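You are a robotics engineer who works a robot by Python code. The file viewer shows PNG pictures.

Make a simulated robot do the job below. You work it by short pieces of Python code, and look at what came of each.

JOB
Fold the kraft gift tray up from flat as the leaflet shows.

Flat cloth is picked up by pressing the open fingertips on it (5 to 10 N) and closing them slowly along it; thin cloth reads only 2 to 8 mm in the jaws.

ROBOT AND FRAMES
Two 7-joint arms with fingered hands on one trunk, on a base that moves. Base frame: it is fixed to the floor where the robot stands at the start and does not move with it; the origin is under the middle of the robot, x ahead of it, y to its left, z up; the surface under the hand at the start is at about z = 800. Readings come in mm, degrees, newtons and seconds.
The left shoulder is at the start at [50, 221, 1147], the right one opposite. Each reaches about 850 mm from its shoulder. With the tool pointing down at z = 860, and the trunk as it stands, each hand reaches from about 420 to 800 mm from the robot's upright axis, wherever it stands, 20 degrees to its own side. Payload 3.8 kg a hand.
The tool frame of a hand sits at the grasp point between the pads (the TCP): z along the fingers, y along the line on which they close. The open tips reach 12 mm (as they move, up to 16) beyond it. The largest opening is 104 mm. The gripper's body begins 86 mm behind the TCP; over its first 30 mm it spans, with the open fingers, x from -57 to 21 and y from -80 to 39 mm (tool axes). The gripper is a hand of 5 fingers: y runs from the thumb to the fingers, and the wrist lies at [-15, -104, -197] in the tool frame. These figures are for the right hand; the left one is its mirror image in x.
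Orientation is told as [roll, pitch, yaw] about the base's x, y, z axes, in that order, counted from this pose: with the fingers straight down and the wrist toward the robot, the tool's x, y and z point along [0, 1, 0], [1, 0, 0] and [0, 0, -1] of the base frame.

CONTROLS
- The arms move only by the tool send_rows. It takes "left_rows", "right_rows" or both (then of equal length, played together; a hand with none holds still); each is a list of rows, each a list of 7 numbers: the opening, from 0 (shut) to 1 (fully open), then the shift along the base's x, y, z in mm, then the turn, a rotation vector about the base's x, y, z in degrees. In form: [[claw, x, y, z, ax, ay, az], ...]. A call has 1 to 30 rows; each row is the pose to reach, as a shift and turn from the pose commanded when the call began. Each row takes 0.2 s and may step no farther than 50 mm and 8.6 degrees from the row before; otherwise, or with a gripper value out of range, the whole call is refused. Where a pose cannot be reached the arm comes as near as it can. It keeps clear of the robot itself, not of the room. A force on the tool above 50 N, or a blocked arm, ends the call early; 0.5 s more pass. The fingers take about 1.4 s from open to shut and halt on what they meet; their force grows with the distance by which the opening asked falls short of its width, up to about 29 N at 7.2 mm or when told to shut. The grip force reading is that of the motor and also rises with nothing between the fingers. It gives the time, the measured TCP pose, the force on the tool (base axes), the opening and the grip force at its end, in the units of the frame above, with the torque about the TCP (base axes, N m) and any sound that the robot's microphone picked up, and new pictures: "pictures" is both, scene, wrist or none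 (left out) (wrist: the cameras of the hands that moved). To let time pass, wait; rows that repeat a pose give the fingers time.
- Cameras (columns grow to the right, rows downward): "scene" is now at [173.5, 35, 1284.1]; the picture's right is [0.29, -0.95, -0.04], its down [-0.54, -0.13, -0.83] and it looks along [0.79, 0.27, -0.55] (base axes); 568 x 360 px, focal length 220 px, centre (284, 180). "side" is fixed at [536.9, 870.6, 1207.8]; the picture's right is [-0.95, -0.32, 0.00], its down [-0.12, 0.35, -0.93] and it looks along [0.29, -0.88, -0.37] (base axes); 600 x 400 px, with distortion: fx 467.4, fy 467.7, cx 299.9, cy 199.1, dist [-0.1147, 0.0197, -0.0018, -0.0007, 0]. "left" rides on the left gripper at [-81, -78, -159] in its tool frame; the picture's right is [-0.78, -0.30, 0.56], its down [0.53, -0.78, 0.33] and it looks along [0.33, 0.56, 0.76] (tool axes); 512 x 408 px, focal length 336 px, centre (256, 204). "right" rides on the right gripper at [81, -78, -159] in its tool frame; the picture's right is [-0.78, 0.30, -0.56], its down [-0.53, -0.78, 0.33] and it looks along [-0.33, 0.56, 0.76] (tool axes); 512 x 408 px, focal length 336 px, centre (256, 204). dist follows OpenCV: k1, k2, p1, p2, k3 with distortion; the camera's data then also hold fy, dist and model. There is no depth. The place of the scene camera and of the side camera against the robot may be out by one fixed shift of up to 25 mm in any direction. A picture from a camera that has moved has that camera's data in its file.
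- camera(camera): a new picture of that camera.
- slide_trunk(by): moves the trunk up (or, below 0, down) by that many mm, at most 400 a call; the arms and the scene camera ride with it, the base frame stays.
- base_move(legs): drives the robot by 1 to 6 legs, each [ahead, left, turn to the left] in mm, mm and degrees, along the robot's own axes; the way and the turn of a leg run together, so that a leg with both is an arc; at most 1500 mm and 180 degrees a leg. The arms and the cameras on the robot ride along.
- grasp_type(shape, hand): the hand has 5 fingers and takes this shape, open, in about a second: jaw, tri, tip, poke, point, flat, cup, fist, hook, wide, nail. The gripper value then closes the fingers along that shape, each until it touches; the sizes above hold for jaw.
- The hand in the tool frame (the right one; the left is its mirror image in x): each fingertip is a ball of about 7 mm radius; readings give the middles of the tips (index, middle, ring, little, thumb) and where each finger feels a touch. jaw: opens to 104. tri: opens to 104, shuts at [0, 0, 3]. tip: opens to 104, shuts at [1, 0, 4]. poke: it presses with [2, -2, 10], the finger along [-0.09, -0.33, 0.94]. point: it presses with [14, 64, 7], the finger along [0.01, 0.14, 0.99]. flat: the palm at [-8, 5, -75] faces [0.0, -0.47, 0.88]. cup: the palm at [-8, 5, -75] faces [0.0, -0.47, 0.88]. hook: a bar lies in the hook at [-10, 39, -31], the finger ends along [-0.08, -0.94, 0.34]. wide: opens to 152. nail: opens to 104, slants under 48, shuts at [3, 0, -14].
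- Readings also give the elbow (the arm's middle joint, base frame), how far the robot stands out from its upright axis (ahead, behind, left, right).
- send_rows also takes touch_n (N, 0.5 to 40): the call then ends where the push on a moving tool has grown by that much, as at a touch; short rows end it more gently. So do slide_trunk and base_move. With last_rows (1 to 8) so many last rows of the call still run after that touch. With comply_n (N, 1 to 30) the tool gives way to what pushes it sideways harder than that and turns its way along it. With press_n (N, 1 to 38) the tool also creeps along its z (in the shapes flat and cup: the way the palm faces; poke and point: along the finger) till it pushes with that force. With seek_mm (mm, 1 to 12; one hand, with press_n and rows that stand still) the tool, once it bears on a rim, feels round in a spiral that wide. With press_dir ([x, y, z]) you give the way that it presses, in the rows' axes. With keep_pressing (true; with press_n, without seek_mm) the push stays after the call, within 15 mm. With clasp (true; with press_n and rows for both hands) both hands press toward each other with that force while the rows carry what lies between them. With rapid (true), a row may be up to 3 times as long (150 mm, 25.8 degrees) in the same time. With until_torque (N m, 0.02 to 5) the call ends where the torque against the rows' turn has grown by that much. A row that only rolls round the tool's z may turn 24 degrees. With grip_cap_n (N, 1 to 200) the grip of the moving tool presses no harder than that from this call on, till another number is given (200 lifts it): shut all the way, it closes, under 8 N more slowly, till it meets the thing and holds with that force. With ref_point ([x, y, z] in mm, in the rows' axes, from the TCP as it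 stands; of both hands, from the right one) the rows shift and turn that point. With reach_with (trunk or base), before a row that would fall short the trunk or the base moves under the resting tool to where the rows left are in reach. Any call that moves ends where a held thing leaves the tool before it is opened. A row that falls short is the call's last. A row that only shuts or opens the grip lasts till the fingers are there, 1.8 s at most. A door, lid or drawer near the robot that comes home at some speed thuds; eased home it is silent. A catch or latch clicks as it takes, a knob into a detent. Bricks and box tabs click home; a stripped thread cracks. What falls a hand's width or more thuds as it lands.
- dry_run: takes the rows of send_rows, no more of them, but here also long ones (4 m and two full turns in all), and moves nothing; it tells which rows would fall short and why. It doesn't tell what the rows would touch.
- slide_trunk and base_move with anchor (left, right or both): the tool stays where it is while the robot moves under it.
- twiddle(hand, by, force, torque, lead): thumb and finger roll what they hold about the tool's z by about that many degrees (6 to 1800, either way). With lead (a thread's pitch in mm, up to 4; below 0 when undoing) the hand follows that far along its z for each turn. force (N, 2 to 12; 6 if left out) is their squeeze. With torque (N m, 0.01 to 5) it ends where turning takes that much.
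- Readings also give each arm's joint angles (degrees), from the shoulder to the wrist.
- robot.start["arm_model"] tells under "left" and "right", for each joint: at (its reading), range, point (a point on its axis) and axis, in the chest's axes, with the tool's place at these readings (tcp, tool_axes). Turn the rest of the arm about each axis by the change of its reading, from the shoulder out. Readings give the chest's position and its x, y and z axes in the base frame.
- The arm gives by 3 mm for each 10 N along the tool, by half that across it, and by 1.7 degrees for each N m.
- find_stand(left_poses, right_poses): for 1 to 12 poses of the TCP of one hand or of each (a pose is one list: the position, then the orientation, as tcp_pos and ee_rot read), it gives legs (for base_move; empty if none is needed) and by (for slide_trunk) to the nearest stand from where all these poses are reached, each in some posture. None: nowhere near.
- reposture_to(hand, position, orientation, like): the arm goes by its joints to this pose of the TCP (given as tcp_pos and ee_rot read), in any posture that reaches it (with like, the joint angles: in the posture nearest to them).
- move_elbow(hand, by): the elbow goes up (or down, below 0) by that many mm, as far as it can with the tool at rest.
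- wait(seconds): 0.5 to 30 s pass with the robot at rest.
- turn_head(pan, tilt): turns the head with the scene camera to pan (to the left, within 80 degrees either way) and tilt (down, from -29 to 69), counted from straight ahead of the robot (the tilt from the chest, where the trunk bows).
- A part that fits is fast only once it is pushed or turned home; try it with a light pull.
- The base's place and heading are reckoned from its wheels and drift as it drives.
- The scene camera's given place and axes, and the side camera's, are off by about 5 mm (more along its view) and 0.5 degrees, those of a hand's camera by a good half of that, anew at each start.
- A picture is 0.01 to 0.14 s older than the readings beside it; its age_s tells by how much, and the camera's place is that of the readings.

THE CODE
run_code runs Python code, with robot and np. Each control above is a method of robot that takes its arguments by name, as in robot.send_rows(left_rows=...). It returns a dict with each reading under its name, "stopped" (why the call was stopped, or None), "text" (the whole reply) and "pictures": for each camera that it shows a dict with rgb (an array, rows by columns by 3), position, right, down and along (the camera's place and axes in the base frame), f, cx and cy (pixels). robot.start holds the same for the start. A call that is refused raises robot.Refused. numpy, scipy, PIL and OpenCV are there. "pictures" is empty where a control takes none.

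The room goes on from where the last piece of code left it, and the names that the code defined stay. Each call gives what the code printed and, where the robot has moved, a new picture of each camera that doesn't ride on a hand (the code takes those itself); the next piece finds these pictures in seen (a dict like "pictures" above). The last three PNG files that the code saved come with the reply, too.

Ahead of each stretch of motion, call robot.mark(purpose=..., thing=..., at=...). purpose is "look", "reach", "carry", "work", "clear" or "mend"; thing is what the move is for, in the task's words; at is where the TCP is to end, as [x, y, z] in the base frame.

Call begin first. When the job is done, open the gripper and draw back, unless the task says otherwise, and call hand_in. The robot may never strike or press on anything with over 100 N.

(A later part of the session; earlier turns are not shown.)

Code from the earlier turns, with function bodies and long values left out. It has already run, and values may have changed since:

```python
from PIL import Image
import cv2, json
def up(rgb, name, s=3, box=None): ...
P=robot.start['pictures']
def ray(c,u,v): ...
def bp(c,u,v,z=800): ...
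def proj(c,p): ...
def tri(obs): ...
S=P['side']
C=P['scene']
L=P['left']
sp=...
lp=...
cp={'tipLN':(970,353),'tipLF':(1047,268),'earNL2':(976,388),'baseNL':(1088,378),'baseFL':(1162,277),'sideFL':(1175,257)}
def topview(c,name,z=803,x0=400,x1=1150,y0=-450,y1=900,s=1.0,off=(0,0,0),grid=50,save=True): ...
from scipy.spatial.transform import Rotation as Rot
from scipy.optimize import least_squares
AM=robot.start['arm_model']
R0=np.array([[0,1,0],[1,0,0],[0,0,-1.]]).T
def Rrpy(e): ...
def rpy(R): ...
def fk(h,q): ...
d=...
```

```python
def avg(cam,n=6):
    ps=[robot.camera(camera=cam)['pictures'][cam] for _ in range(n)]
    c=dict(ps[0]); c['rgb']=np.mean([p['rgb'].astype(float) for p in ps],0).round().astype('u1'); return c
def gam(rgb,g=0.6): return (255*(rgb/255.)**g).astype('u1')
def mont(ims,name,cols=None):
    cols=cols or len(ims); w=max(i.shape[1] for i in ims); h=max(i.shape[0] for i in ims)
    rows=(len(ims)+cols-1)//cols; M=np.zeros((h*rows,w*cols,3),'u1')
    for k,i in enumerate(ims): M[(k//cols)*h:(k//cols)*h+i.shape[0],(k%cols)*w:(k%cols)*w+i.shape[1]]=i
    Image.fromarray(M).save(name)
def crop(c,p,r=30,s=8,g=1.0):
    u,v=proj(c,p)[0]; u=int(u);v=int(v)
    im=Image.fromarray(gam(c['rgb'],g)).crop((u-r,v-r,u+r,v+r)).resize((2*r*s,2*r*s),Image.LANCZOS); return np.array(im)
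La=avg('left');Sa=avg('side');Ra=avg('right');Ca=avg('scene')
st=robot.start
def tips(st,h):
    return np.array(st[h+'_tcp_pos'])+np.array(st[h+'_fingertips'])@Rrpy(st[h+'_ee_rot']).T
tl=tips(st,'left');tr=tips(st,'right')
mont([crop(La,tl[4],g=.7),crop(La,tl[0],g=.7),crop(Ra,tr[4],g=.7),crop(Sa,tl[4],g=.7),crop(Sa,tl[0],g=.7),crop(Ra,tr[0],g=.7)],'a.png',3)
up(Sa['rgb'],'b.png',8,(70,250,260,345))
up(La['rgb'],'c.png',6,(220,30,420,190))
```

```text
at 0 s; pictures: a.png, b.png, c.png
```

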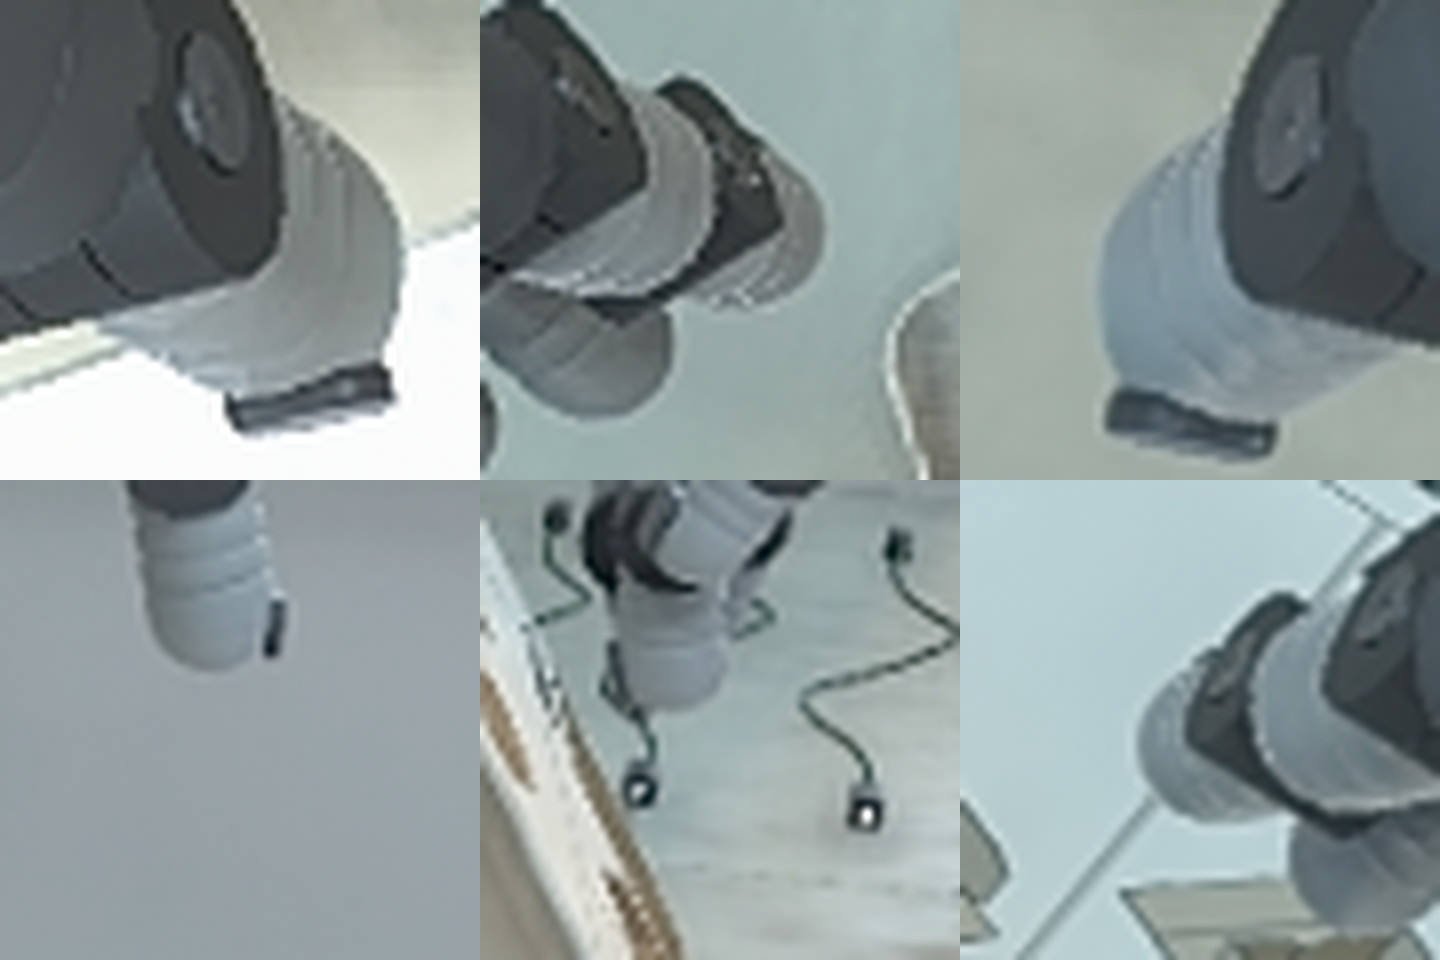

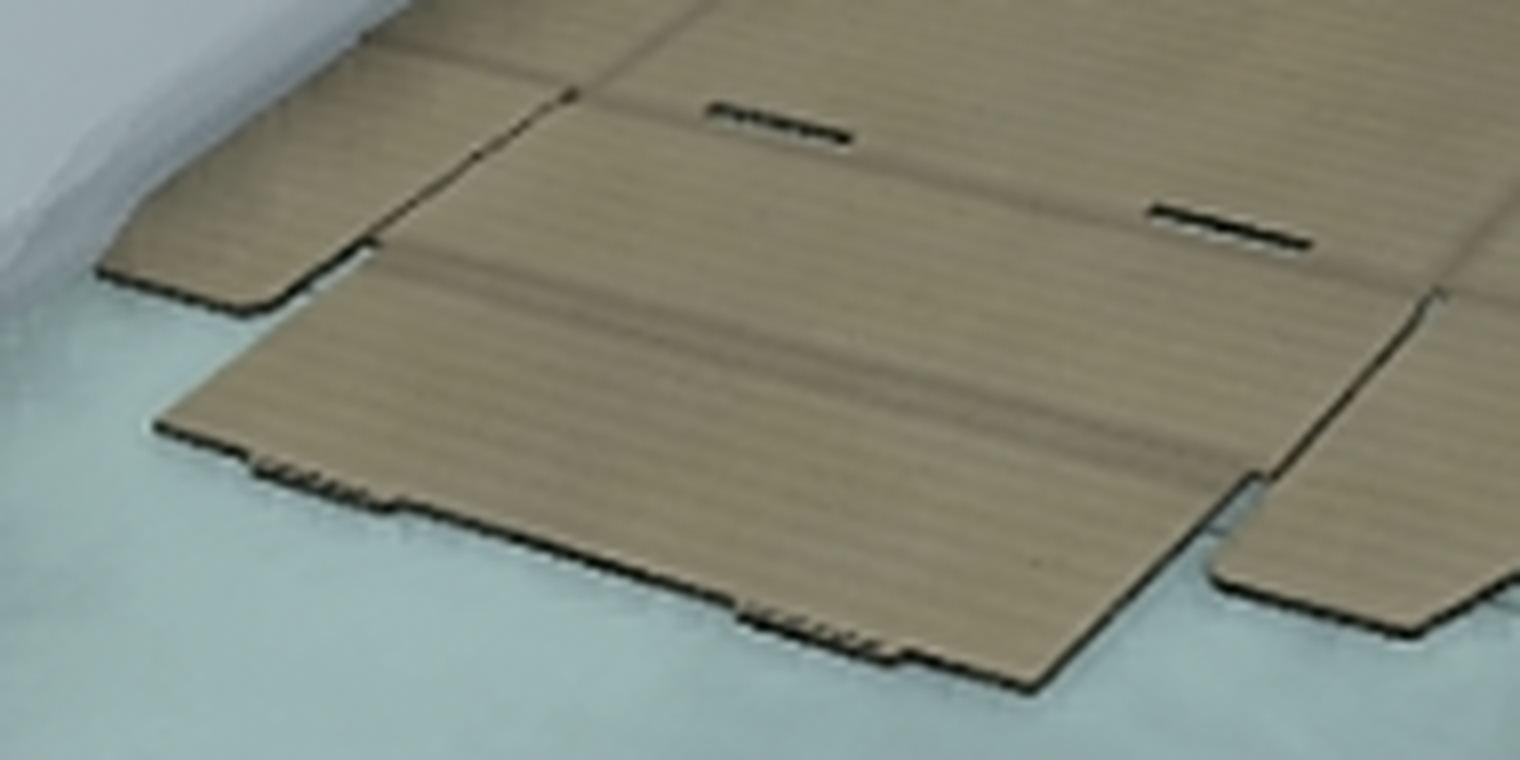

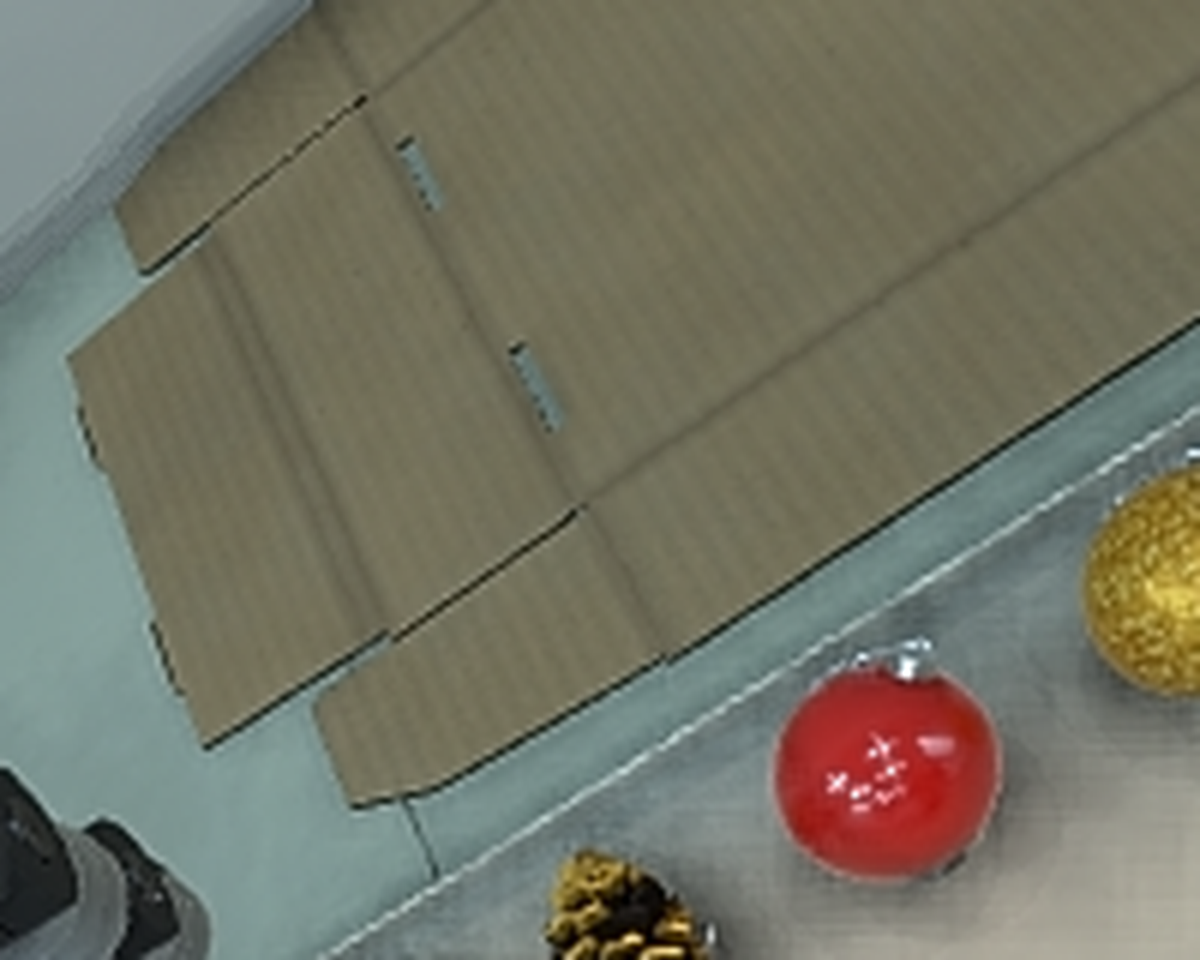

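```python
robot.mark(purpose="reach",thing="kraft gift tray blank",at=[734,814,1081])
r=robot.base_move(legs=[[40,245,0],[218,210,0]])
print(r['text'])
robot.mark(purpose="look",thing="kraft gift tray blank",at=r['left_tcp_pos'])
r=robot.turn_head(pan=-14,tilt=38)
st=r
print(r['text'])
up(r['pictures']['scene']['rgb'],'a.png',2.5)
```

```text
time: 8.1
left_tcp_pos: [701.9, 783.1, 1081.6]
left_ee_rot: [-0.1, -0.1, 0.3]
left_force: [0.5, 0.1, -0.5]
left_wrist_torque: [0.0, 0.04, 0.01]
left_grip_width: 103.7
left_finger_force: 0.1
left_shape: jaw
left_fingertips: [[-5.8, 57.8, 2.5], [10.9, 59.1, 4.4], [27.5, 60.4, -0.3], [42.1, 57.1, -19.2], [-0.1, -59.8, 1.6]]
left_joint angles: [44.2, 64.1, -1.2, 116.2, 65.6, -99.4, 24.2]
left_elbow: [375.7, 904.3, 1062.9]
right_tcp_pos: [708.9, 296.4, 1100.6]
right_ee_rot: [0.0, 0.0, 0.3]
right_force: [0.0, 0.6, 0.0]
right_wrist_torque: [0.02, 0.04, 0.01]
right_grip_width: 103.7
right_finger_force: 0.1
right_shape: jaw
right_fingertips: [[6.2, 58.0, 3.0], [-11.1, 59.7, 4.3], [-28.1, 59.0, -0.6], [-43.1, 57.7, -19.5], [-0.1, -59.5, 2.5]]
right_joint angles: [89.5, 44.2, -53.1, 118.8, -117.0, 105.4, -119.5]
right_elbow: [505.4, 13.8, 1131.0]
trunk travel left (down, up): [-225.0, 231.0]
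robot x, y, heading: [226.5, 417.5, 0.6]
stands out: [557.0, 359.0, 560.0, 482.0]
chest position: [238.9, 420.6, 1152.4]
chest axes: [[0.99, 0.0056, -0.141], [-0.0057, 1.0, -0.0001], [0.141, 0.0009, 0.99]]
head pan, tilt: [17.3, 26.0]
stops so far: 1
stopped in leg 2: the robot was blocked (the scanner: something stands in the base's way); the commanded pose is now the measured one
time: 9.5
left_tcp_pos: [701.9, 783.1, 1081.6]
left_ee_rot: [-0.1, -0.1, 0.3]
left_force: [0.3, 0.4, -0.9]
left_wrist_torque: [0.03, 0.01, 0.0]
left_grip_width: 103.7
left_finger_force: 0.1
left_shape: jaw
left_fingertips: [[-5.8, 57.8, 2.5], [10.9, 59.1, 4.4], [27.5, 60.4, -0.3], [42.1, 57.1, -19.2], [-0.1, -59.8, 1.6]]
left_joint angles: [44.2, 64.1, -1.2, 116.2, 65.6, -99.4, 24.2]
left_elbow: [375.7, 904.3, 1062.9]
right_tcp_pos: [708.9, 296.4, 1100.6]
right_ee_rot: [0.0, 0.0, 0.3]
right_force: [-0.3, -0.9, 0.6]
right_wrist_torque: [0.01, 0.02, 0.01]
right_grip_width: 103.7
right_finger_force: 0.0
right_shape: jaw
right_fingertips: [[6.2, 58.0, 3.0], [-11.1, 59.7, 4.3], [-28.1, 59.0, -0.6], [-43.1, 57.7, -19.5], [-0.1, -59.5, 2.5]]
right_joint angles: [89.5, 44.2, -53.1, 118.8, -117.0, 105.4, -119.5]
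right_elbow: [505.4, 13.8, 1131.0]
trunk travel left (down, up): [-225.0, 231.0]
robot x, y, heading: [226.5, 417.5, 0.6]
stands out: [557.0, 359.0, 560.0, 482.0]
chest position: [239.0, 420.6, 1152.4]
chest axes: [[0.99, 0.0056, -0.141], [-0.0057, 1.0, -0.0001], [0.141, 0.0009, 0.99]]
head pan, tilt: [-13.9, 38.0]
stops so far: 1
at 9 s; pictures: scene, side, a.png
```

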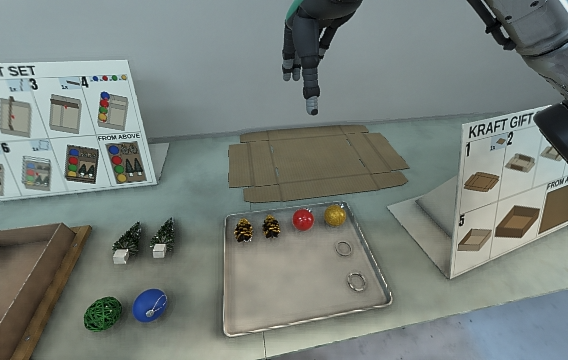

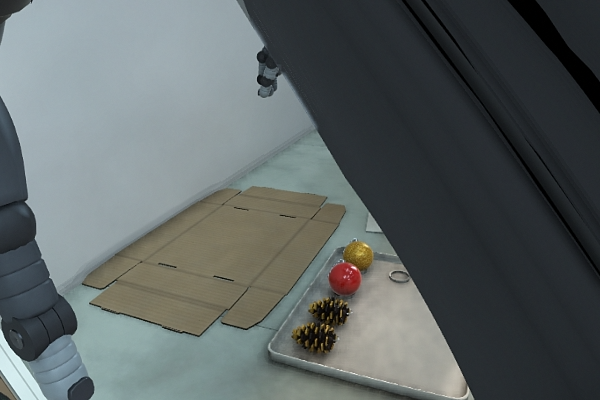

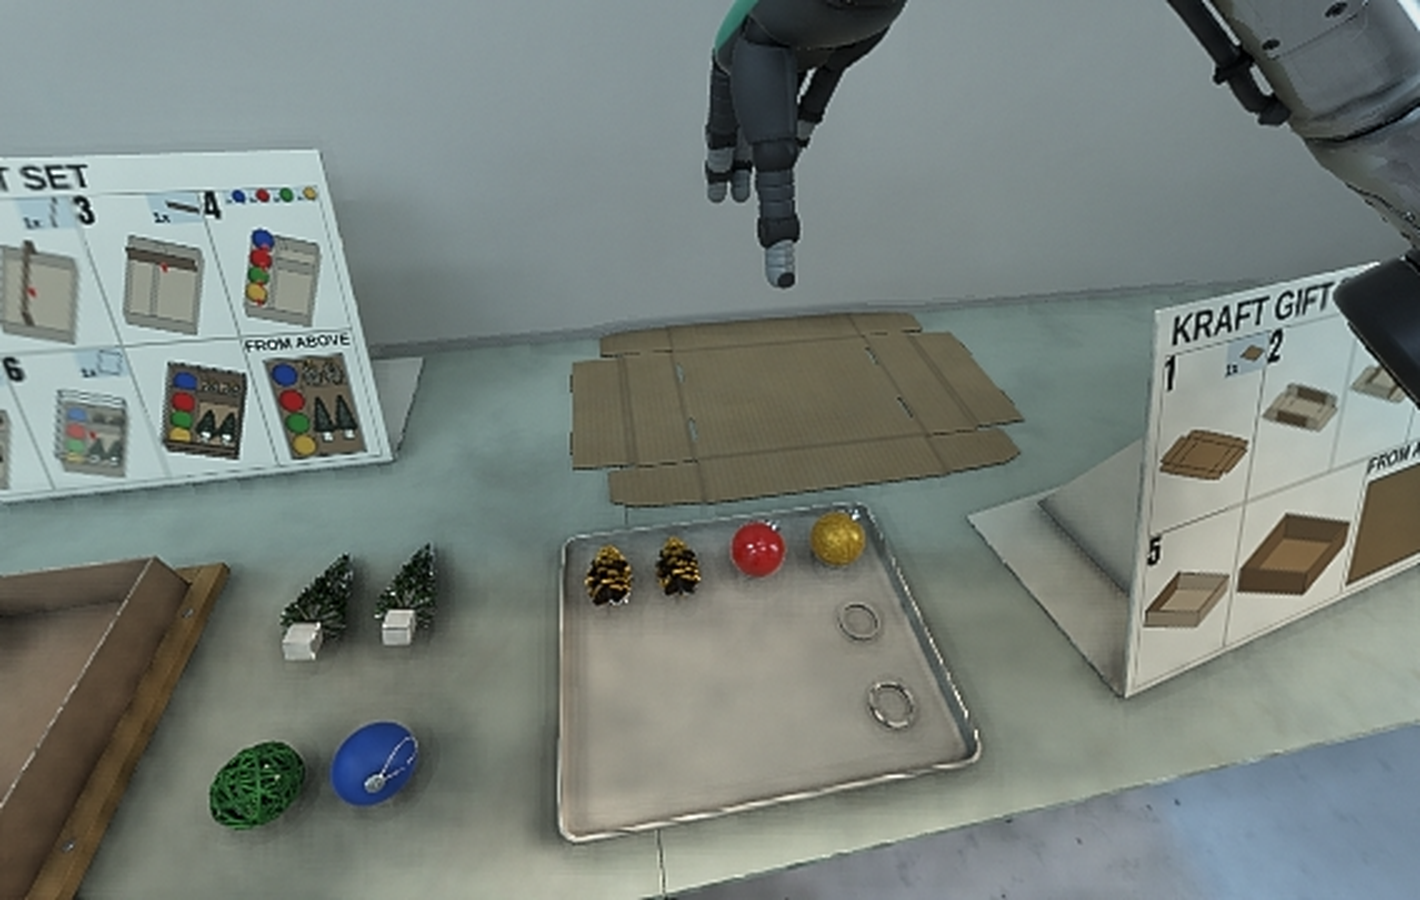

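```python
Ca=avg('scene');Ra=avg('right');La=avg('left')
def chest(st): return np.array(st['chest position']), np.array(st['chest axes']).T
def fkb(h,q,st):
    p,R,pts=fk(h,q); c,A=chest(st)
    U,_,V=np.linalg.svd(A);A=U@V
    return A@p+c,A@R,pts@A.T+c
for h in ['left','right']:
    p,R,pts=fkb(h,st[h+'_joint angles'],st); print(h,p,rpy(R),st[h+'_tcp_pos'],st[h+'_elbow']);print(pts)
print('leaflet top',tri([(Ca,1156/2.5,310/2.5),(C,347.5,145),(S,398,95.6)]))
print('leaflet foot',bp(Ca,1126/2.5,698/2.5,807),bp(Ca,968/2.5,515/2.5,807))
print('leaflet2 top',tri([(Ca,319/2.5,150/2.5),(C,860/4,90+25/4)]),bp(Ca,395/2.5,462/2.5,807),bp(Ca,423/2.5,358/2.5,807))
a=topview(Ra,'a.png',z=802,x0=600,x1=1120,y0=-200,y1=500,s=2)
b=topview(Ca,'b.png',z=808,x0=600,x1=1120,y0=-200,y1=750,s=1.5)
mont([Ra['rgb'],La['rgb']],'c.png')
```

```text
left [ 701.2  782.7 1081.7] [0.1 0.  0.3] [701.9, 783.1, 1081.6] [375.7, 904.3, 1062.9]
[[ 277.5  572.8 1147. ]
 [ 277.1  641.8 1147. ]
 [ 299.2  720.8 1116.1]
 [ 375.   904.8 1061. ]
 [ 457.8  886.5 1129.5]
 [ 596.8  796.9 1279.1]
 [ 629.8  797.1 1235.2]]
right [ 709.1  295.7 1101.7] [0.1 0.  0.3] [708.9, 296.4, 1100.6] [505.4, 13.8, 1131.0]
[[ 279.2  268.7 1147. ]
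 [ 279.6  199.6 1147. ]
 [ 342.   139.  1137.7]
 [ 506.6   14.4 1130.9]
 [ 556.8   92.7 1187.7]
 [ 604.8  279.9 1299. ]
 [ 637.9  280.1 1255. ]]
leaflet top (array([ 629.8,   38.7, 1077.3]), [4.2, 2.0, 3.3])
leaflet foot [471.5   9.1 807. ] [668.7  33.8 807. ]
leaflet2 top (array([1028.6,  618.8, 1071.3]), [0.6, 0.6]) [867.5 621.7 807. ] [1058.9  614.   807. ]
at 9 s; pictures: a.png, b.png, c.png
```

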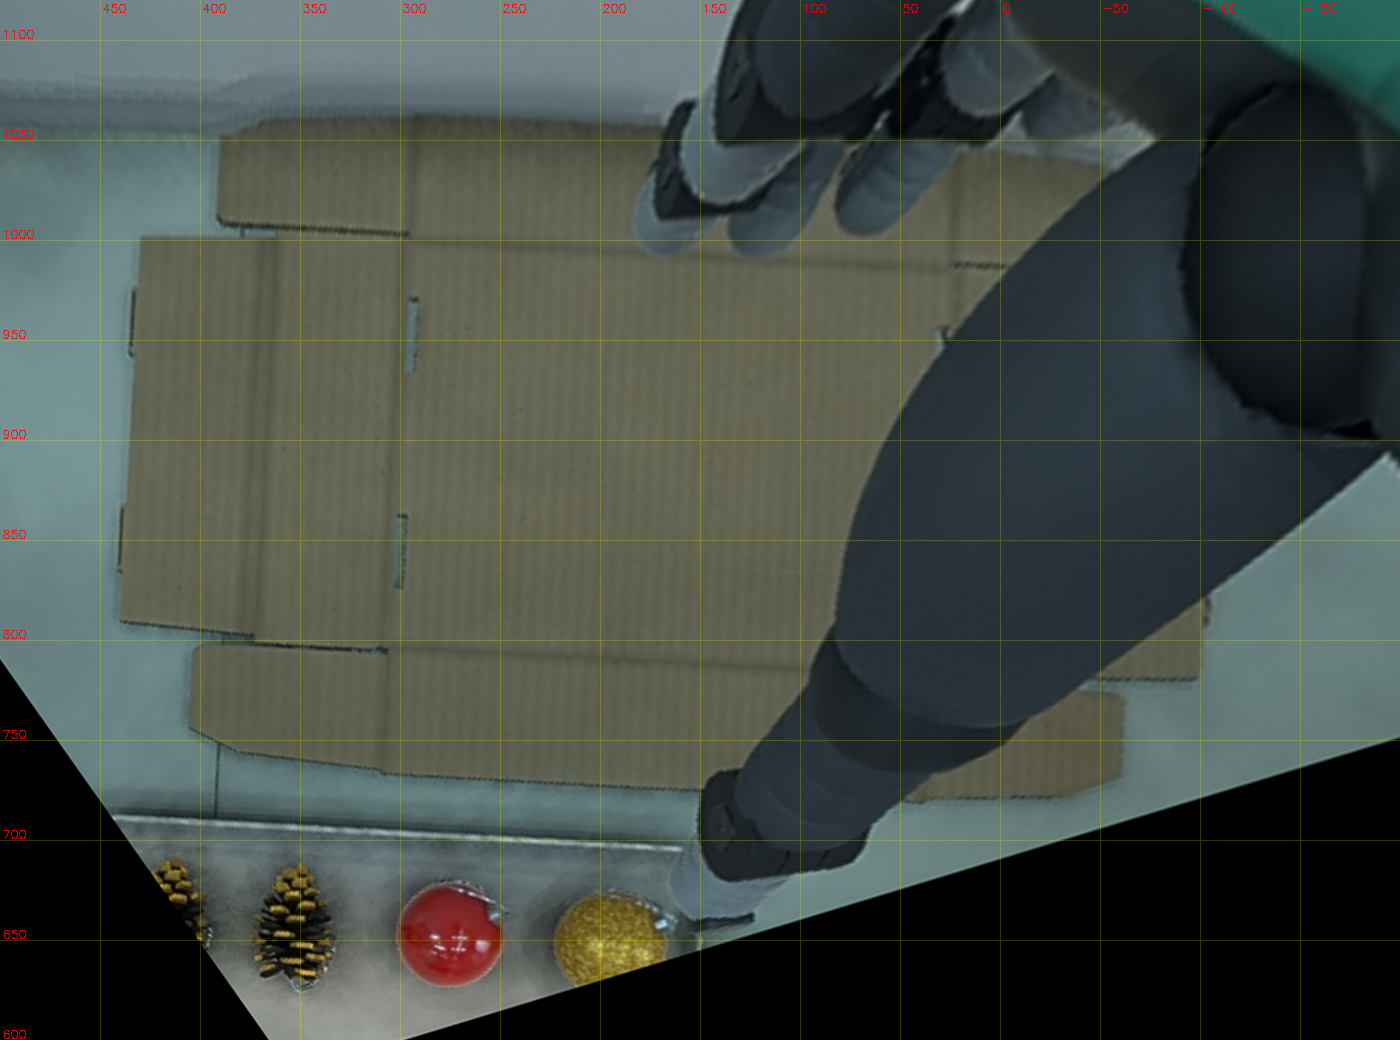

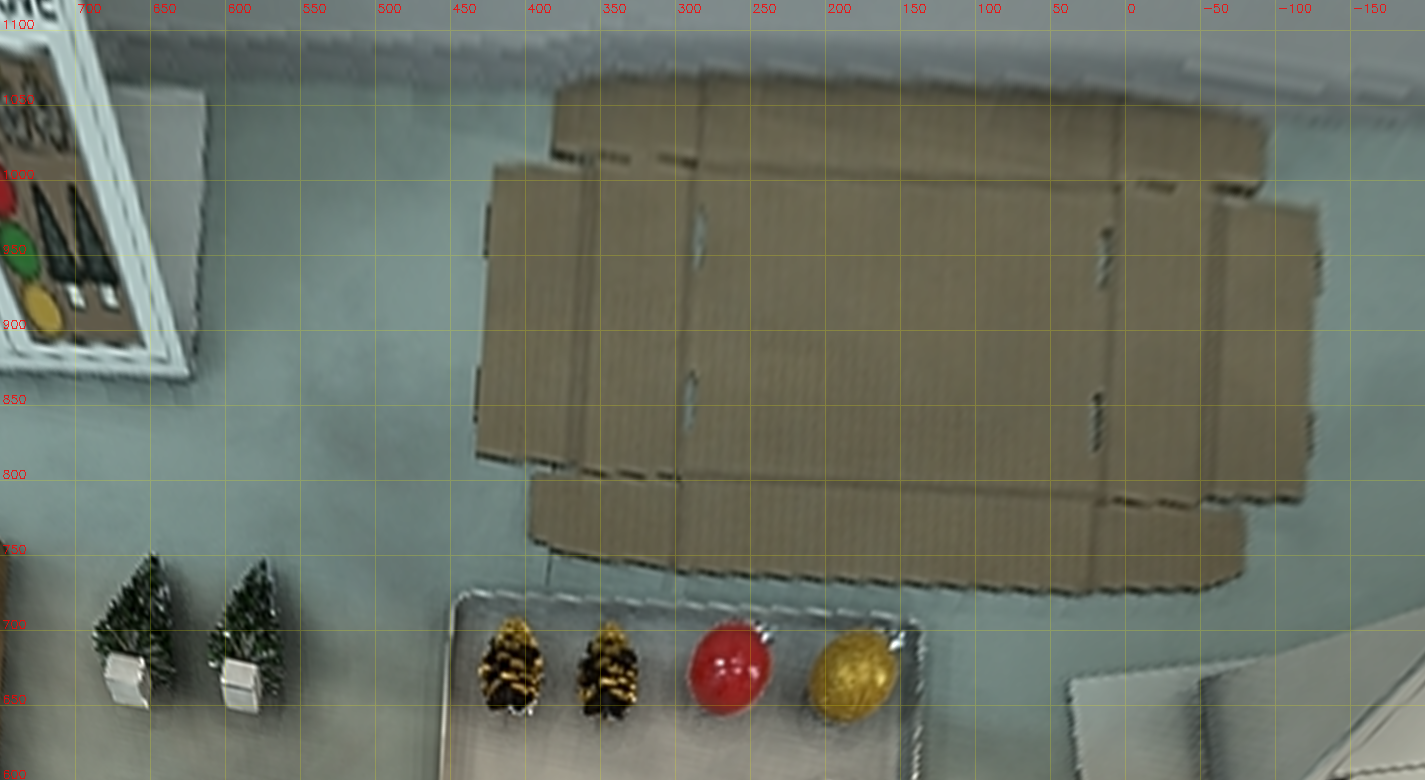

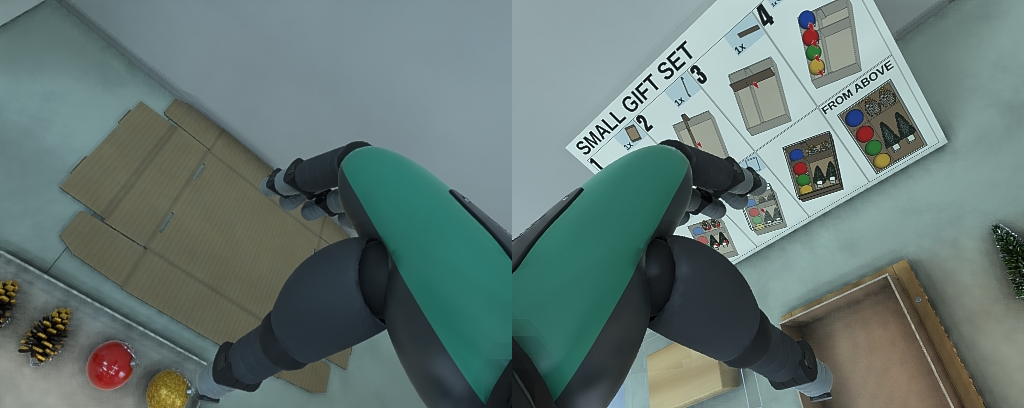

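```python
from scipy.interpolate import PchipInterpolator
def unit(v): v=np.array(v,float); return v/np.linalg.norm(v)
def pose(h,s=None):
    s=s or st; return np.array(s[h+'_tcp_pos'],float),Rrpy(s[h+'_ee_rot'])
GR={'left':1.0,'right':1.0}
def mkrows(h,wps,n=None,vmax=42,wmax=7.5,ease=True,start=None):
    """wps: list of (pos, rpy or matrix, grip)."""
    p0,Rr0=start if start is not None else pose(h)
    K=[np.r_[GR[h],0,0,0,0,0,0]]
    for p,e,g in wps:
        Rm=Rr0 if e is None else (np.array(e) if np.ndim(e)==2 else Rrpy(e))
        K.append(np.r_[K[-1][0] if g is None else g,np.array(p,float)-p0,Rot.from_matrix(Rm@Rr0.T).as_rotvec(degrees=True)])
    K=np.array(K); d=np.diff(K,axis=0)
    seg=np.maximum.reduce([np.linalg.norm(d[:,1:4],axis=1)/vmax,np.linalg.norm(d[:,4:],axis=1)/wmax,np.abs(d[:,0])/0.14,np.full(len(d),1e-3)])
    T=np.r_[0,np.cumsum(seg)]; f=PchipInterpolator(T,K,axis=0)
    def samp(n):
        t=np.arange(1,n+1)/n
        if ease:
            a=min(0.3,2.0/n); vm=1/(1-a)
            t=np.where(t<a,vm*t*t/(2*a),np.where(t>1-a,1-vm*(1-t)**2/(2*a),vm*(t-a/2)))
        return f(t*T[-1])
    if n is None:
        n=max(1,int(np.ceil(T[-1]))+(2 if ease and T[-1]>1 else 0))
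        while True:
            rw=samp(n); dd=np.diff(np.vstack([K[:1],rw]),axis=0)
            if np.linalg.norm(dd[:,1:4],axis=1).max()<49 and np.linalg.norm(dd[:,4:],axis=1).max()<8.4: break
            n+=1
    rw=samp(n); rw[:,0]=np.clip(rw[:,0],0,1)
    return rw.round(3).tolist()
def both(wl,wr,**k):
    n=max(len(mkrows('left',wl,**k)),len(mkrows('right',wr,**k)))
    return mkrows('left',wl,n=n,**k),mkrows('right',wr,n=n,**k)
def show(r,hs=('left','right')):
    print('t',r.get('time'),'stopped:',r['stopped'])
    for h in hs:
        print(' ',h,r[h+'_tcp_pos'],r[h+'_ee_rot'],'F',r[h+'_force'],'T',r[h+'_wrist_torque'],'w',r[h+'_grip_width'],'ff',r[h+'_finger_force'],'elb',r[h+'_elbow'])
    std=('time','_tcp_pos','_ee_rot','_force:','_wrist_torque','_grip_width','_shape','_fingertips:','_joint angles','_elbow','trunk travel','robot x','stands out','chest ','head pan')
    for l in r['text'].split('\n'):
        if not any(s in l.split(':')[0]+':' for s in std): print('   >',l)
def send(left=None,right=None,**k):
    global st
    a={}
    if left is not None: a['left_rows']=left
    if right is not None: a['right_rows']=right
    r=robot.send_rows(**a,**k); st=r
    if left is not None: GR['left']=left[-1][0]
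    if right is not None: GR['right']=right[-1][0]
    show(r); return r
def dry(left=None,right=None):
    a={}
    if left is not None: a['left_rows']=left
    if right is not None: a['right_rows']=right
    print(robot.dry_run(**a)['text'])
# clearance model
def quad(a,b,c,d,n=25):
    s,t=np.meshgrid(np.linspace(0,1,n),np.linspace(0,1,n)); s=s.ravel()[:,None];t=t.ravel()[:,None]
    a,b,c,d=map(np.array,(a,b,c,d)); return (1-s)*(1-t)*a+s*(1-t)*b+s*t*c+(1-s)*t*d
OBS={'leaf':np.vstack([quad((472,18,800),(628,38,1074),(650,-410,1074),(494,-430,800),35),quad((480,-20,800),(670,-10,800),(600,-12,1020),(600,-12,1020),10)]),
     'leaf2':quad((865,622,800),(1028,617,1068),(1050,1050,1068),(887,1055,800),35)}
def caps(h,p,R,pts=None):
    m=np.array([1 if h=='right' else -1,1,1]); T=lambda v:p+R@(np.array(v,float)*m)
    c={'flange':(T([-15,-104,-197]),T([-15,-65,-145]),42),'palmA':(T([-2,-60,-135]),T([2,12,-75]),22),'palmB':(T([-30,-60,-135]),T([-38,12,-75]),22),
       'cam':(T([81,-78,-159]),T([85,-85,-175]),28),'brk':(T([81,-85,-175]),T([20,-95,-185]),15),'thumb':(T([0,-55,-100]),T([0,-55,-20]),17),'fing':(T([-10,20,-70]),T([-10,50,-5]),25)}
    if pts is not None: c.update({'up':(pts[1],pts[3],50),'fore':(pts[3],pts[5],42)})
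    return c
def segpts(a,b,n=12): return a+np.linspace(0,1,n)[:,None]*(b-a)
from scipy.spatial.distance import cdist
def clr(c,P_): return min((round(cdist(segpts(a,b),P_).min()-r),k) for k,(a,b,r) in c.items())
def clr2(c1,c2): return min((round(cdist(segpts(a,b),segpts(a2,b2)).min()-r-r2),k,k2) for k,(a,b,r) in c1.items() for k2,(a2,b2,r2) in c2.items())
def ik(h,p,R,q0,sw=None):
    lo,hi=np.array(AM[h]['range']).T
    def f(q):
        a,Rm,pts=fkb(h,q,st); e=np.r_[a-p,200*Rot.from_matrix(Rm@R.T).as_rotvec(),0.01*(q-q0)*np.array([2,2,2,1,1,1,1])]
        if sw is not None: e=np.r_[e,0.3*(swivel(h,pts)-sw)]
        return e
    s=least_squares(f,np.clip(q0,lo+1e-3,hi-1e-3),bounds=(lo,hi),max_nfev=40); return s.x,np.linalg.norm(s.fun[:6])
def swivel(h,pts):
    a=unit(pts[5]-pts[1]); e=pts[3]-pts[1]; upv=unit(np.array([0,0,1.])-a*a[2]); out=np.cross(upv,a)*(1 if h=='left' else -1)
    return np.degrees(np.arctan2(e@upv,e@out))
def rowpose(h,row,start=None):
    p0,Rr0=start if start is not None else pose(h); return p0+np.array(row[1:4]),Rot.from_rotvec(row[4:],degrees=True).as_matrix()@Rr0
def sim(left=None,right=None,every=3,keep=True):
    rows={'left':left,'right':right}; n=len(left or right); q={h:np.array(st[h+'_joint angles'],float) for h in rows}
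    sw={h:swivel(h,fkb(h,q[h],st)[2]) for h in rows}
    for i in sorted(set(list(range(every-1,n,every))+[n-1])):
        cs={};msg=''
        for h in rows:
            if rows[h] is not None:
                p,R=rowpose(h,rows[h][i]); q[h],e=ik(h,p,R,q[h],sw[h] if keep else None); msg+=f' {h[0]} {p.round()} e{e:.0f} q{q[h].round()}'
            p,R,pts=fkb(h,q[h],st); cs[h]=caps(h,p,R,pts)
        print(i,msg,clr(cs['right'],OBS['leaf']),clr(cs['left'],OBS['leaf2']),clr2(cs['left'],cs['right']))
for h in ['left','right']: print(swivel(h,fkb(h,st[h+'_joint angles'],st)[2]))
lr=mkrows('left',[((760,520,940),(0,0,-25),0.85),((858,262,835),(0,0,-45),0.7)])
print(len(lr)); sim(left=lr); dry(left=lr)
```

```text
-37.97592663113189
-20.47107004558619
17
2  l [ 713.  714. 1041.] e0 q[ 45.  57.  -9. 121.  61. -97.  25.] (85, 'up') (193, 'fing') (211, 'cam', 'cam')
5  l [736. 611. 984.] e0 q[ 50.  47. -27. 119.  52. -91.  26.] (85, 'up') (141, 'fing') (149, 'cam', 'cam')
8  l [764. 507. 934.] e0 q[ 56.  35. -43. 110.  46. -83.  25.] (85, 'up') (147, 'fing') (123, 'cam', 'cam')
11  l [799. 402. 888.] e0 q[ 63.  19. -55.  90.  43. -73.  20.] (85, 'up') (203, 'palmB') (62, 'cam', 'thumb')
14  l [842. 297. 847.] e0 q[ 71.  -1. -62.  57.  47. -60.   7.] (85, 'up') (266, 'flange') (39, 'cam', 'fing')
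16  l [858. 262. 835.] e0 q[ 75. -12. -62.  37.  52. -53.  -2.] (85, 'up') (282, 'fore') (35, 'flange', 'fing')
every row is in reach
left fingertips at the last pose, as now bent (base frame): [[894.0, 217.0, 832.0], [907.0, 228.0, 831.0], [919.0, 239.0, 835.0], [928.0, 252.0, 854.0], [815.0, 304.0, 833.0]]
at 9 s; pictures: scene, side
```

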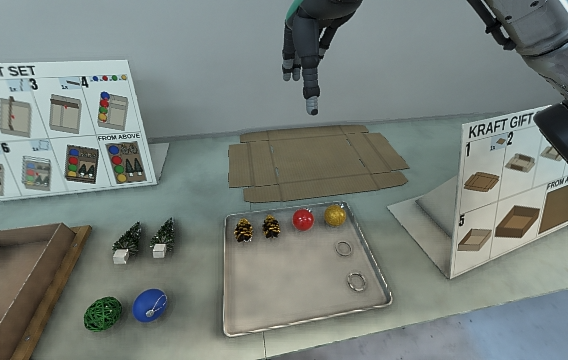

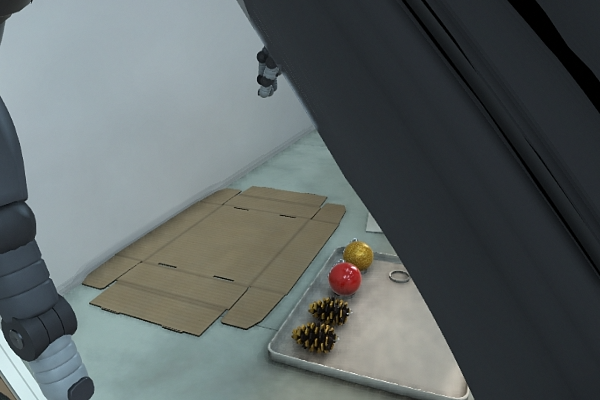

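```python
def scan(h,p,e,sws=(-60,-45,-30,-15,0,20,40)):
    out=[]
    for sw in sws:
        q,err=ik(h,np.array(p,float),Rrpy(e),np.array(st[h+'_joint angles'],float),sw)
        a,R,pts=fkb(h,q,st); c=caps(h,a,R,pts)
        out.append(f"{sw}:{clr(c,OBS['leaf' if h=='right' else 'leaf2'])[0]}"+(f"(e{err:.0f})" if err>2 else ''))
        if sw==-15: qq=q
    print(h,p,e,' '.join(out),qq.round())
for p,e in [((760,250,800),(0,-8,0)),((760,280,800),(0,-8,0)),((850,250,850),(0,0,0)),((960,250,800),(0,5,0)),((715,140,840),(0,0,-30)),((790,180,840),(0,0,-30)),((900,140,840),(0,0,-20)),((760,100,800),(0,-5,-25)),((830,190,850),(0,0,-90)),((830,190,850),(0,0,90)),((830,300,850),(0,0,90)),((830,300,815),(0,0,45))]:
    scan('right',p,e)
for p,e in [((890,400,815),(0,0,-60)),((830,470,850),(0,0,-90)),((830,470,850),(0,0,90)),((900,520,840),(0,0,0)),((760,540,800),(0,-5,0))]:
    scan('left',p,e)
```

```text
right (760, 250, 800) (0, -8, 0) -60:58(e3) -45:56 -30:54 -15:46 0:44 20:52 40:71 [  54.   54.  -68.  114. -160.   63. -112.]
right (760, 280, 800) (0, -8, 0) -60:56(e4) -45:54(e2) -30:53 -15:49 0:48 20:58 40:85 [  58.   50.  -74.  113. -161.   66. -109.]
right (850, 250, 850) (0, 0, 0) -60:65 -45:44 -30:29 -15:23 0:26 20:45 40:84 [  72.   43.  -71.   91. -137.   66. -129.]
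right (960, 250, 800) (0, 5, 0) -60:109 -45:98 -30:90 -15:85 0:85 20:89 40:101 [  80.   14.  -75.   33. -121.   51. -156.]
right (715, 140, 840) (0, 0, -30) -60:59 -45:59 -30:52 -15:48 0:49 20:55 40:60 [  45.   64.  -51.  122. -149.   85.  -99.]
right (790, 180, 840) (0, 0, -30) -60:42 -45:42 -30:33 -15:29 0:30 20:42 40:72 [  64.   51.  -67.  105. -147.   84.  -99.]
right (900, 140, 840) (0, 0, -20) -60:34 -45:21 -30:5 -15:-2 0:-5 20:11 40:44 [  72.   42.  -68.   74. -139.   66. -124.]
right (760, 100, 800) (0, -5, -25) -60:18(e2) -45:18 -30:16 -15:10 0:8 20:11 40:15 [  38.   62.  -47.  111. -157.   70. -107.]
right (830, 190, 850) (0, 0, -90) -60:53(e3) -45:53 -30:52 -15:48 0:52 20:75 40:116 [  79.   24.  -76.   66. -138.  111.  -56.]
right (830, 190, 850) (0, 0, 90) -60:8(e131) -45:8(e131) -30:8(e131) -15:8(e131) 0:8(e131) 20:8(e131) 40:8(e131) [ 121.   47. -147.  100. -126.    0. -172.]
right (830, 300, 850) (0, 0, 90) -60:61(e48) -45:61(e48) -30:61(e48) -15:61(e48) 0:61(e48) 20:61(e48) 40:61(e48) [ 108.   21. -147.   53. -164.  -58. -109.]
right (830, 300, 815) (0, 0, 45) -60:21(e16) -45:22(e16) -30:24(e15) -15:26(e14) 0:29(e13) 20:35(e13) 40:44(e13) [  96.   42. -109.   87.  -98.   32. -172.]
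left (890, 400, 815) (0, 0, -60) -60:129 -45:129 -30:129 -15:129 0:129 20:129 40:129 [ 81.   5. -78.  37.  93. -51. -38.]
left (830, 470, 850) (0, 0, -90) -60:100 -45:100 -30:100 -15:100 0:100 20:100 40:100 [ 81.  20. -75.  53. 105. -70. -66.]
left (830, 470, 850) (0, 0, 90) -60:97 -45:97 -30:97 -15:97 0:97 20:97 40:97 [  84.  -11.  -80.   31.   44. -109.  128.]
left (900, 520, 840) (0, 0, 0) -60:43 -45:43 -30:43 -15:43 0:43 20:43 40:43 [ 77.  25. -76.  71.  43. -63.  51.]
left (760, 540, 800) (0, -5, 0) -60:66 -45:66 -30:66 -15:66 0:66 20:66 40:66 [ 62.  45. -76. 110.  23. -69.  71.]
at 9 s; pictures: none, as the robot has not moved
```

```python
robot.mark(purpose="reach",thing="kraft gift tray blank (hold its floor)",at=[866,268,814])
lr=mkrows('left',[((765,520,940),(0,0,-22),0.85),((850,300,860),(0,0,-38),0.68),((866,268,830),(0,0,-40),0.65)])
r=send(left=lr,pictures='wrist')
Lp=r['pictures']['left']
r=send(left=[[0.65,0,0,-d,0,0,0] for d in (4,8,12,15,18,21,24)],touch_n=3)
print(r['left_fingertips']); print(tips(r,'left'))
up(Lp['rgb'],'a.png',2)
```

```text
t 13.3 stopped: None
  left [867.3, 265.5, 830.9] [0.3, 0.1, -40.0] F [0.0, -0.1, 0.4] T [0.01, -0.01, -0.02] w 68.3 ff 0.1 elb [541.2, 546.0, 1056.3]
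  right [709.0, 296.4, 1100.5] [0.0, 0.0, 0.3] F [0.3, 0.6, 0.2] T [-0.02, 0.0, 0.0] w 103.7 ff 0.0 elb [505.4, 13.8, 1131.0]
   > left joints allow a turn about the tool's z of: [10.0, -40.0]
   > stops so far: 1
t 15.0 stopped: stopped in row 6 (left hand): the force on the tool changed by as much as was asked; the commanded pose now lies on the row's line, as far along as the tool got
  left [865.3, 266.0, 815.1] [0.3, 0.0, -40.1] F [-1.2, 0.0, 1.7] T [-0.02, -0.05, 0.03] w 67.1 ff 0.1 elb [540.8, 549.3, 1061.8]
  right [708.8, 296.4, 1100.6] [0.0, 0.0, 0.3] F [-0.6, -0.3, 1.0] T [-0.01, 0.01, 0.02] w 103.7 ff 0.0 elb [505.4, 13.8, 1131.0]
   > left_touch: [-, [7.0, 40.7, 12.8], -, -, -]
   > left joints allow a turn about the tool's z of: [10.0, -40.0]
   > stops so far: 1
   > stopped in row 6 (left hand): the force on the tool changed by as much as was asked; the commanded pose now lies on the row's line, as far along as the tool got
[[-6.4, 40.7, 3.7], [10.3, 39.7, 4.3], [26.9, 42.1, -0.4], [43.1, 42.8, -12.2], [-0.1, -42.6, 3.6]]
[[892.3 234.9 811.4]
 [902.3 248.3 810.9]
 [914.8 259.5 815.6]
 [925.8 271.4 827.5]
 [832.7 293.4 811.5]]
at 15 s; pictures: scene, side, a.png
```

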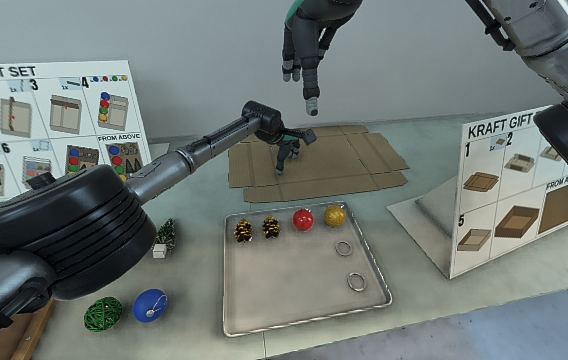

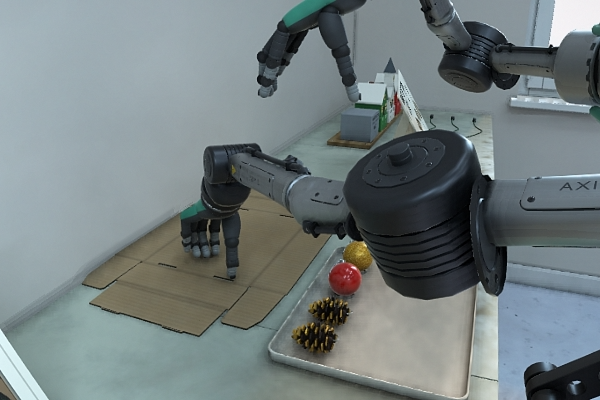

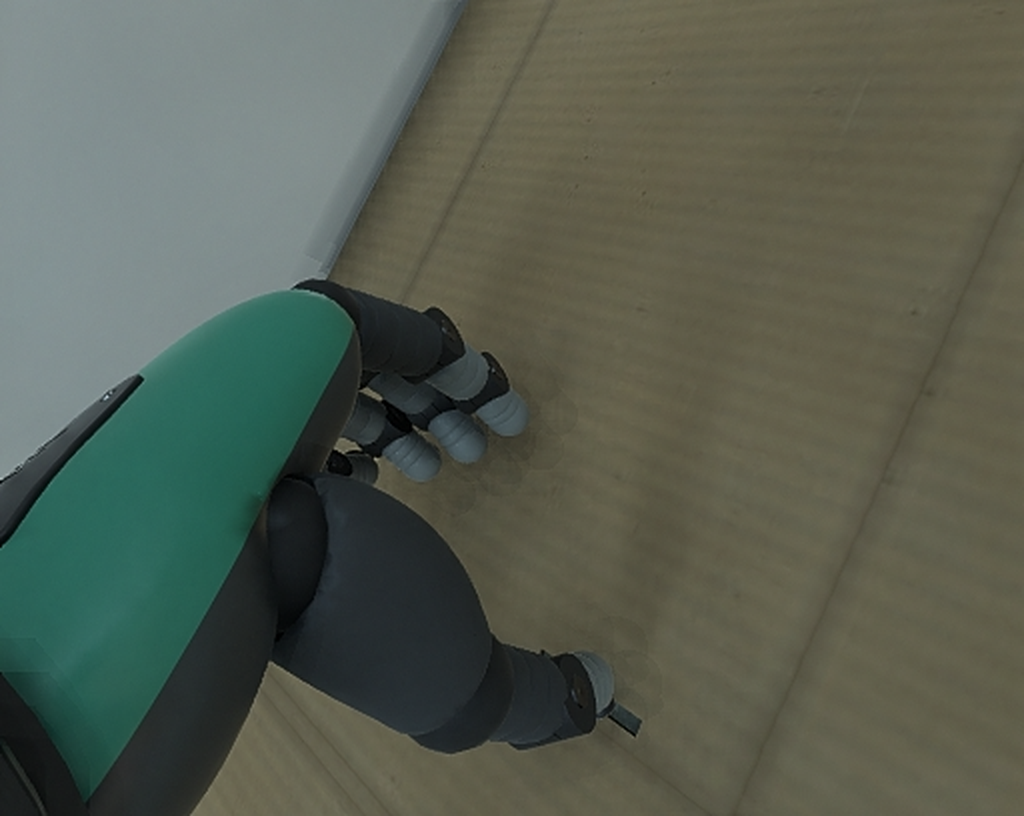

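```python
robot.mark(purpose="carry",thing="kraft gift tray blank (slide clear of the leaflet)",at=[870,421,814])
n=12; s=(1-np.cos(np.pi*np.arange(1,n+1)/n))/2
rows=[[0.65,0,0,0,0,0,0]]*3+[[0.65,4.5*k,155*k,0,0,0,0] for k in s]
r=send(left=rows,press_n=8,keep_pressing=True)
Ra=avg('right',3);La=avg('left',3)
a=topview(Ra,'a.png',z=802.3,x0=650,x1=1100,y0=0,y1=640,s=2)
b=topview(La,'b.png',z=802.3,x0=650,x1=1100,y0=0,y1=640,s=2)
```

```text
t 18.5 stopped: None
  left [870.2, 420.0, 815.3] [0.2, -0.1, -40.1] F [-0.3, -3.6, 7.3] T [-0.03, 0.06, 0.02] w 63.6 ff 0.4 elb [542.0, 700.7, 1035.2]
  right [707.4, 295.6, 1101.0] [0.0, 0.0, 0.3] F [0.0, 0.3, -0.2] T [0.02, 0.02, 0.0] w 103.7 ff 0.0 elb [505.4, 13.8, 1131.0]
   > left_still pressing with: 8
   > left_touch: [[-10.7, 43.7, 10.8], [7.1, 40.6, 11.8], -, -, [-5.8, -42.3, 11.0]]
   > left joints allow a turn about the tool's z of: [40.0, -90.0]
   > stops so far: 1
at 18 s; pictures: scene, side, a.png, b.png
```

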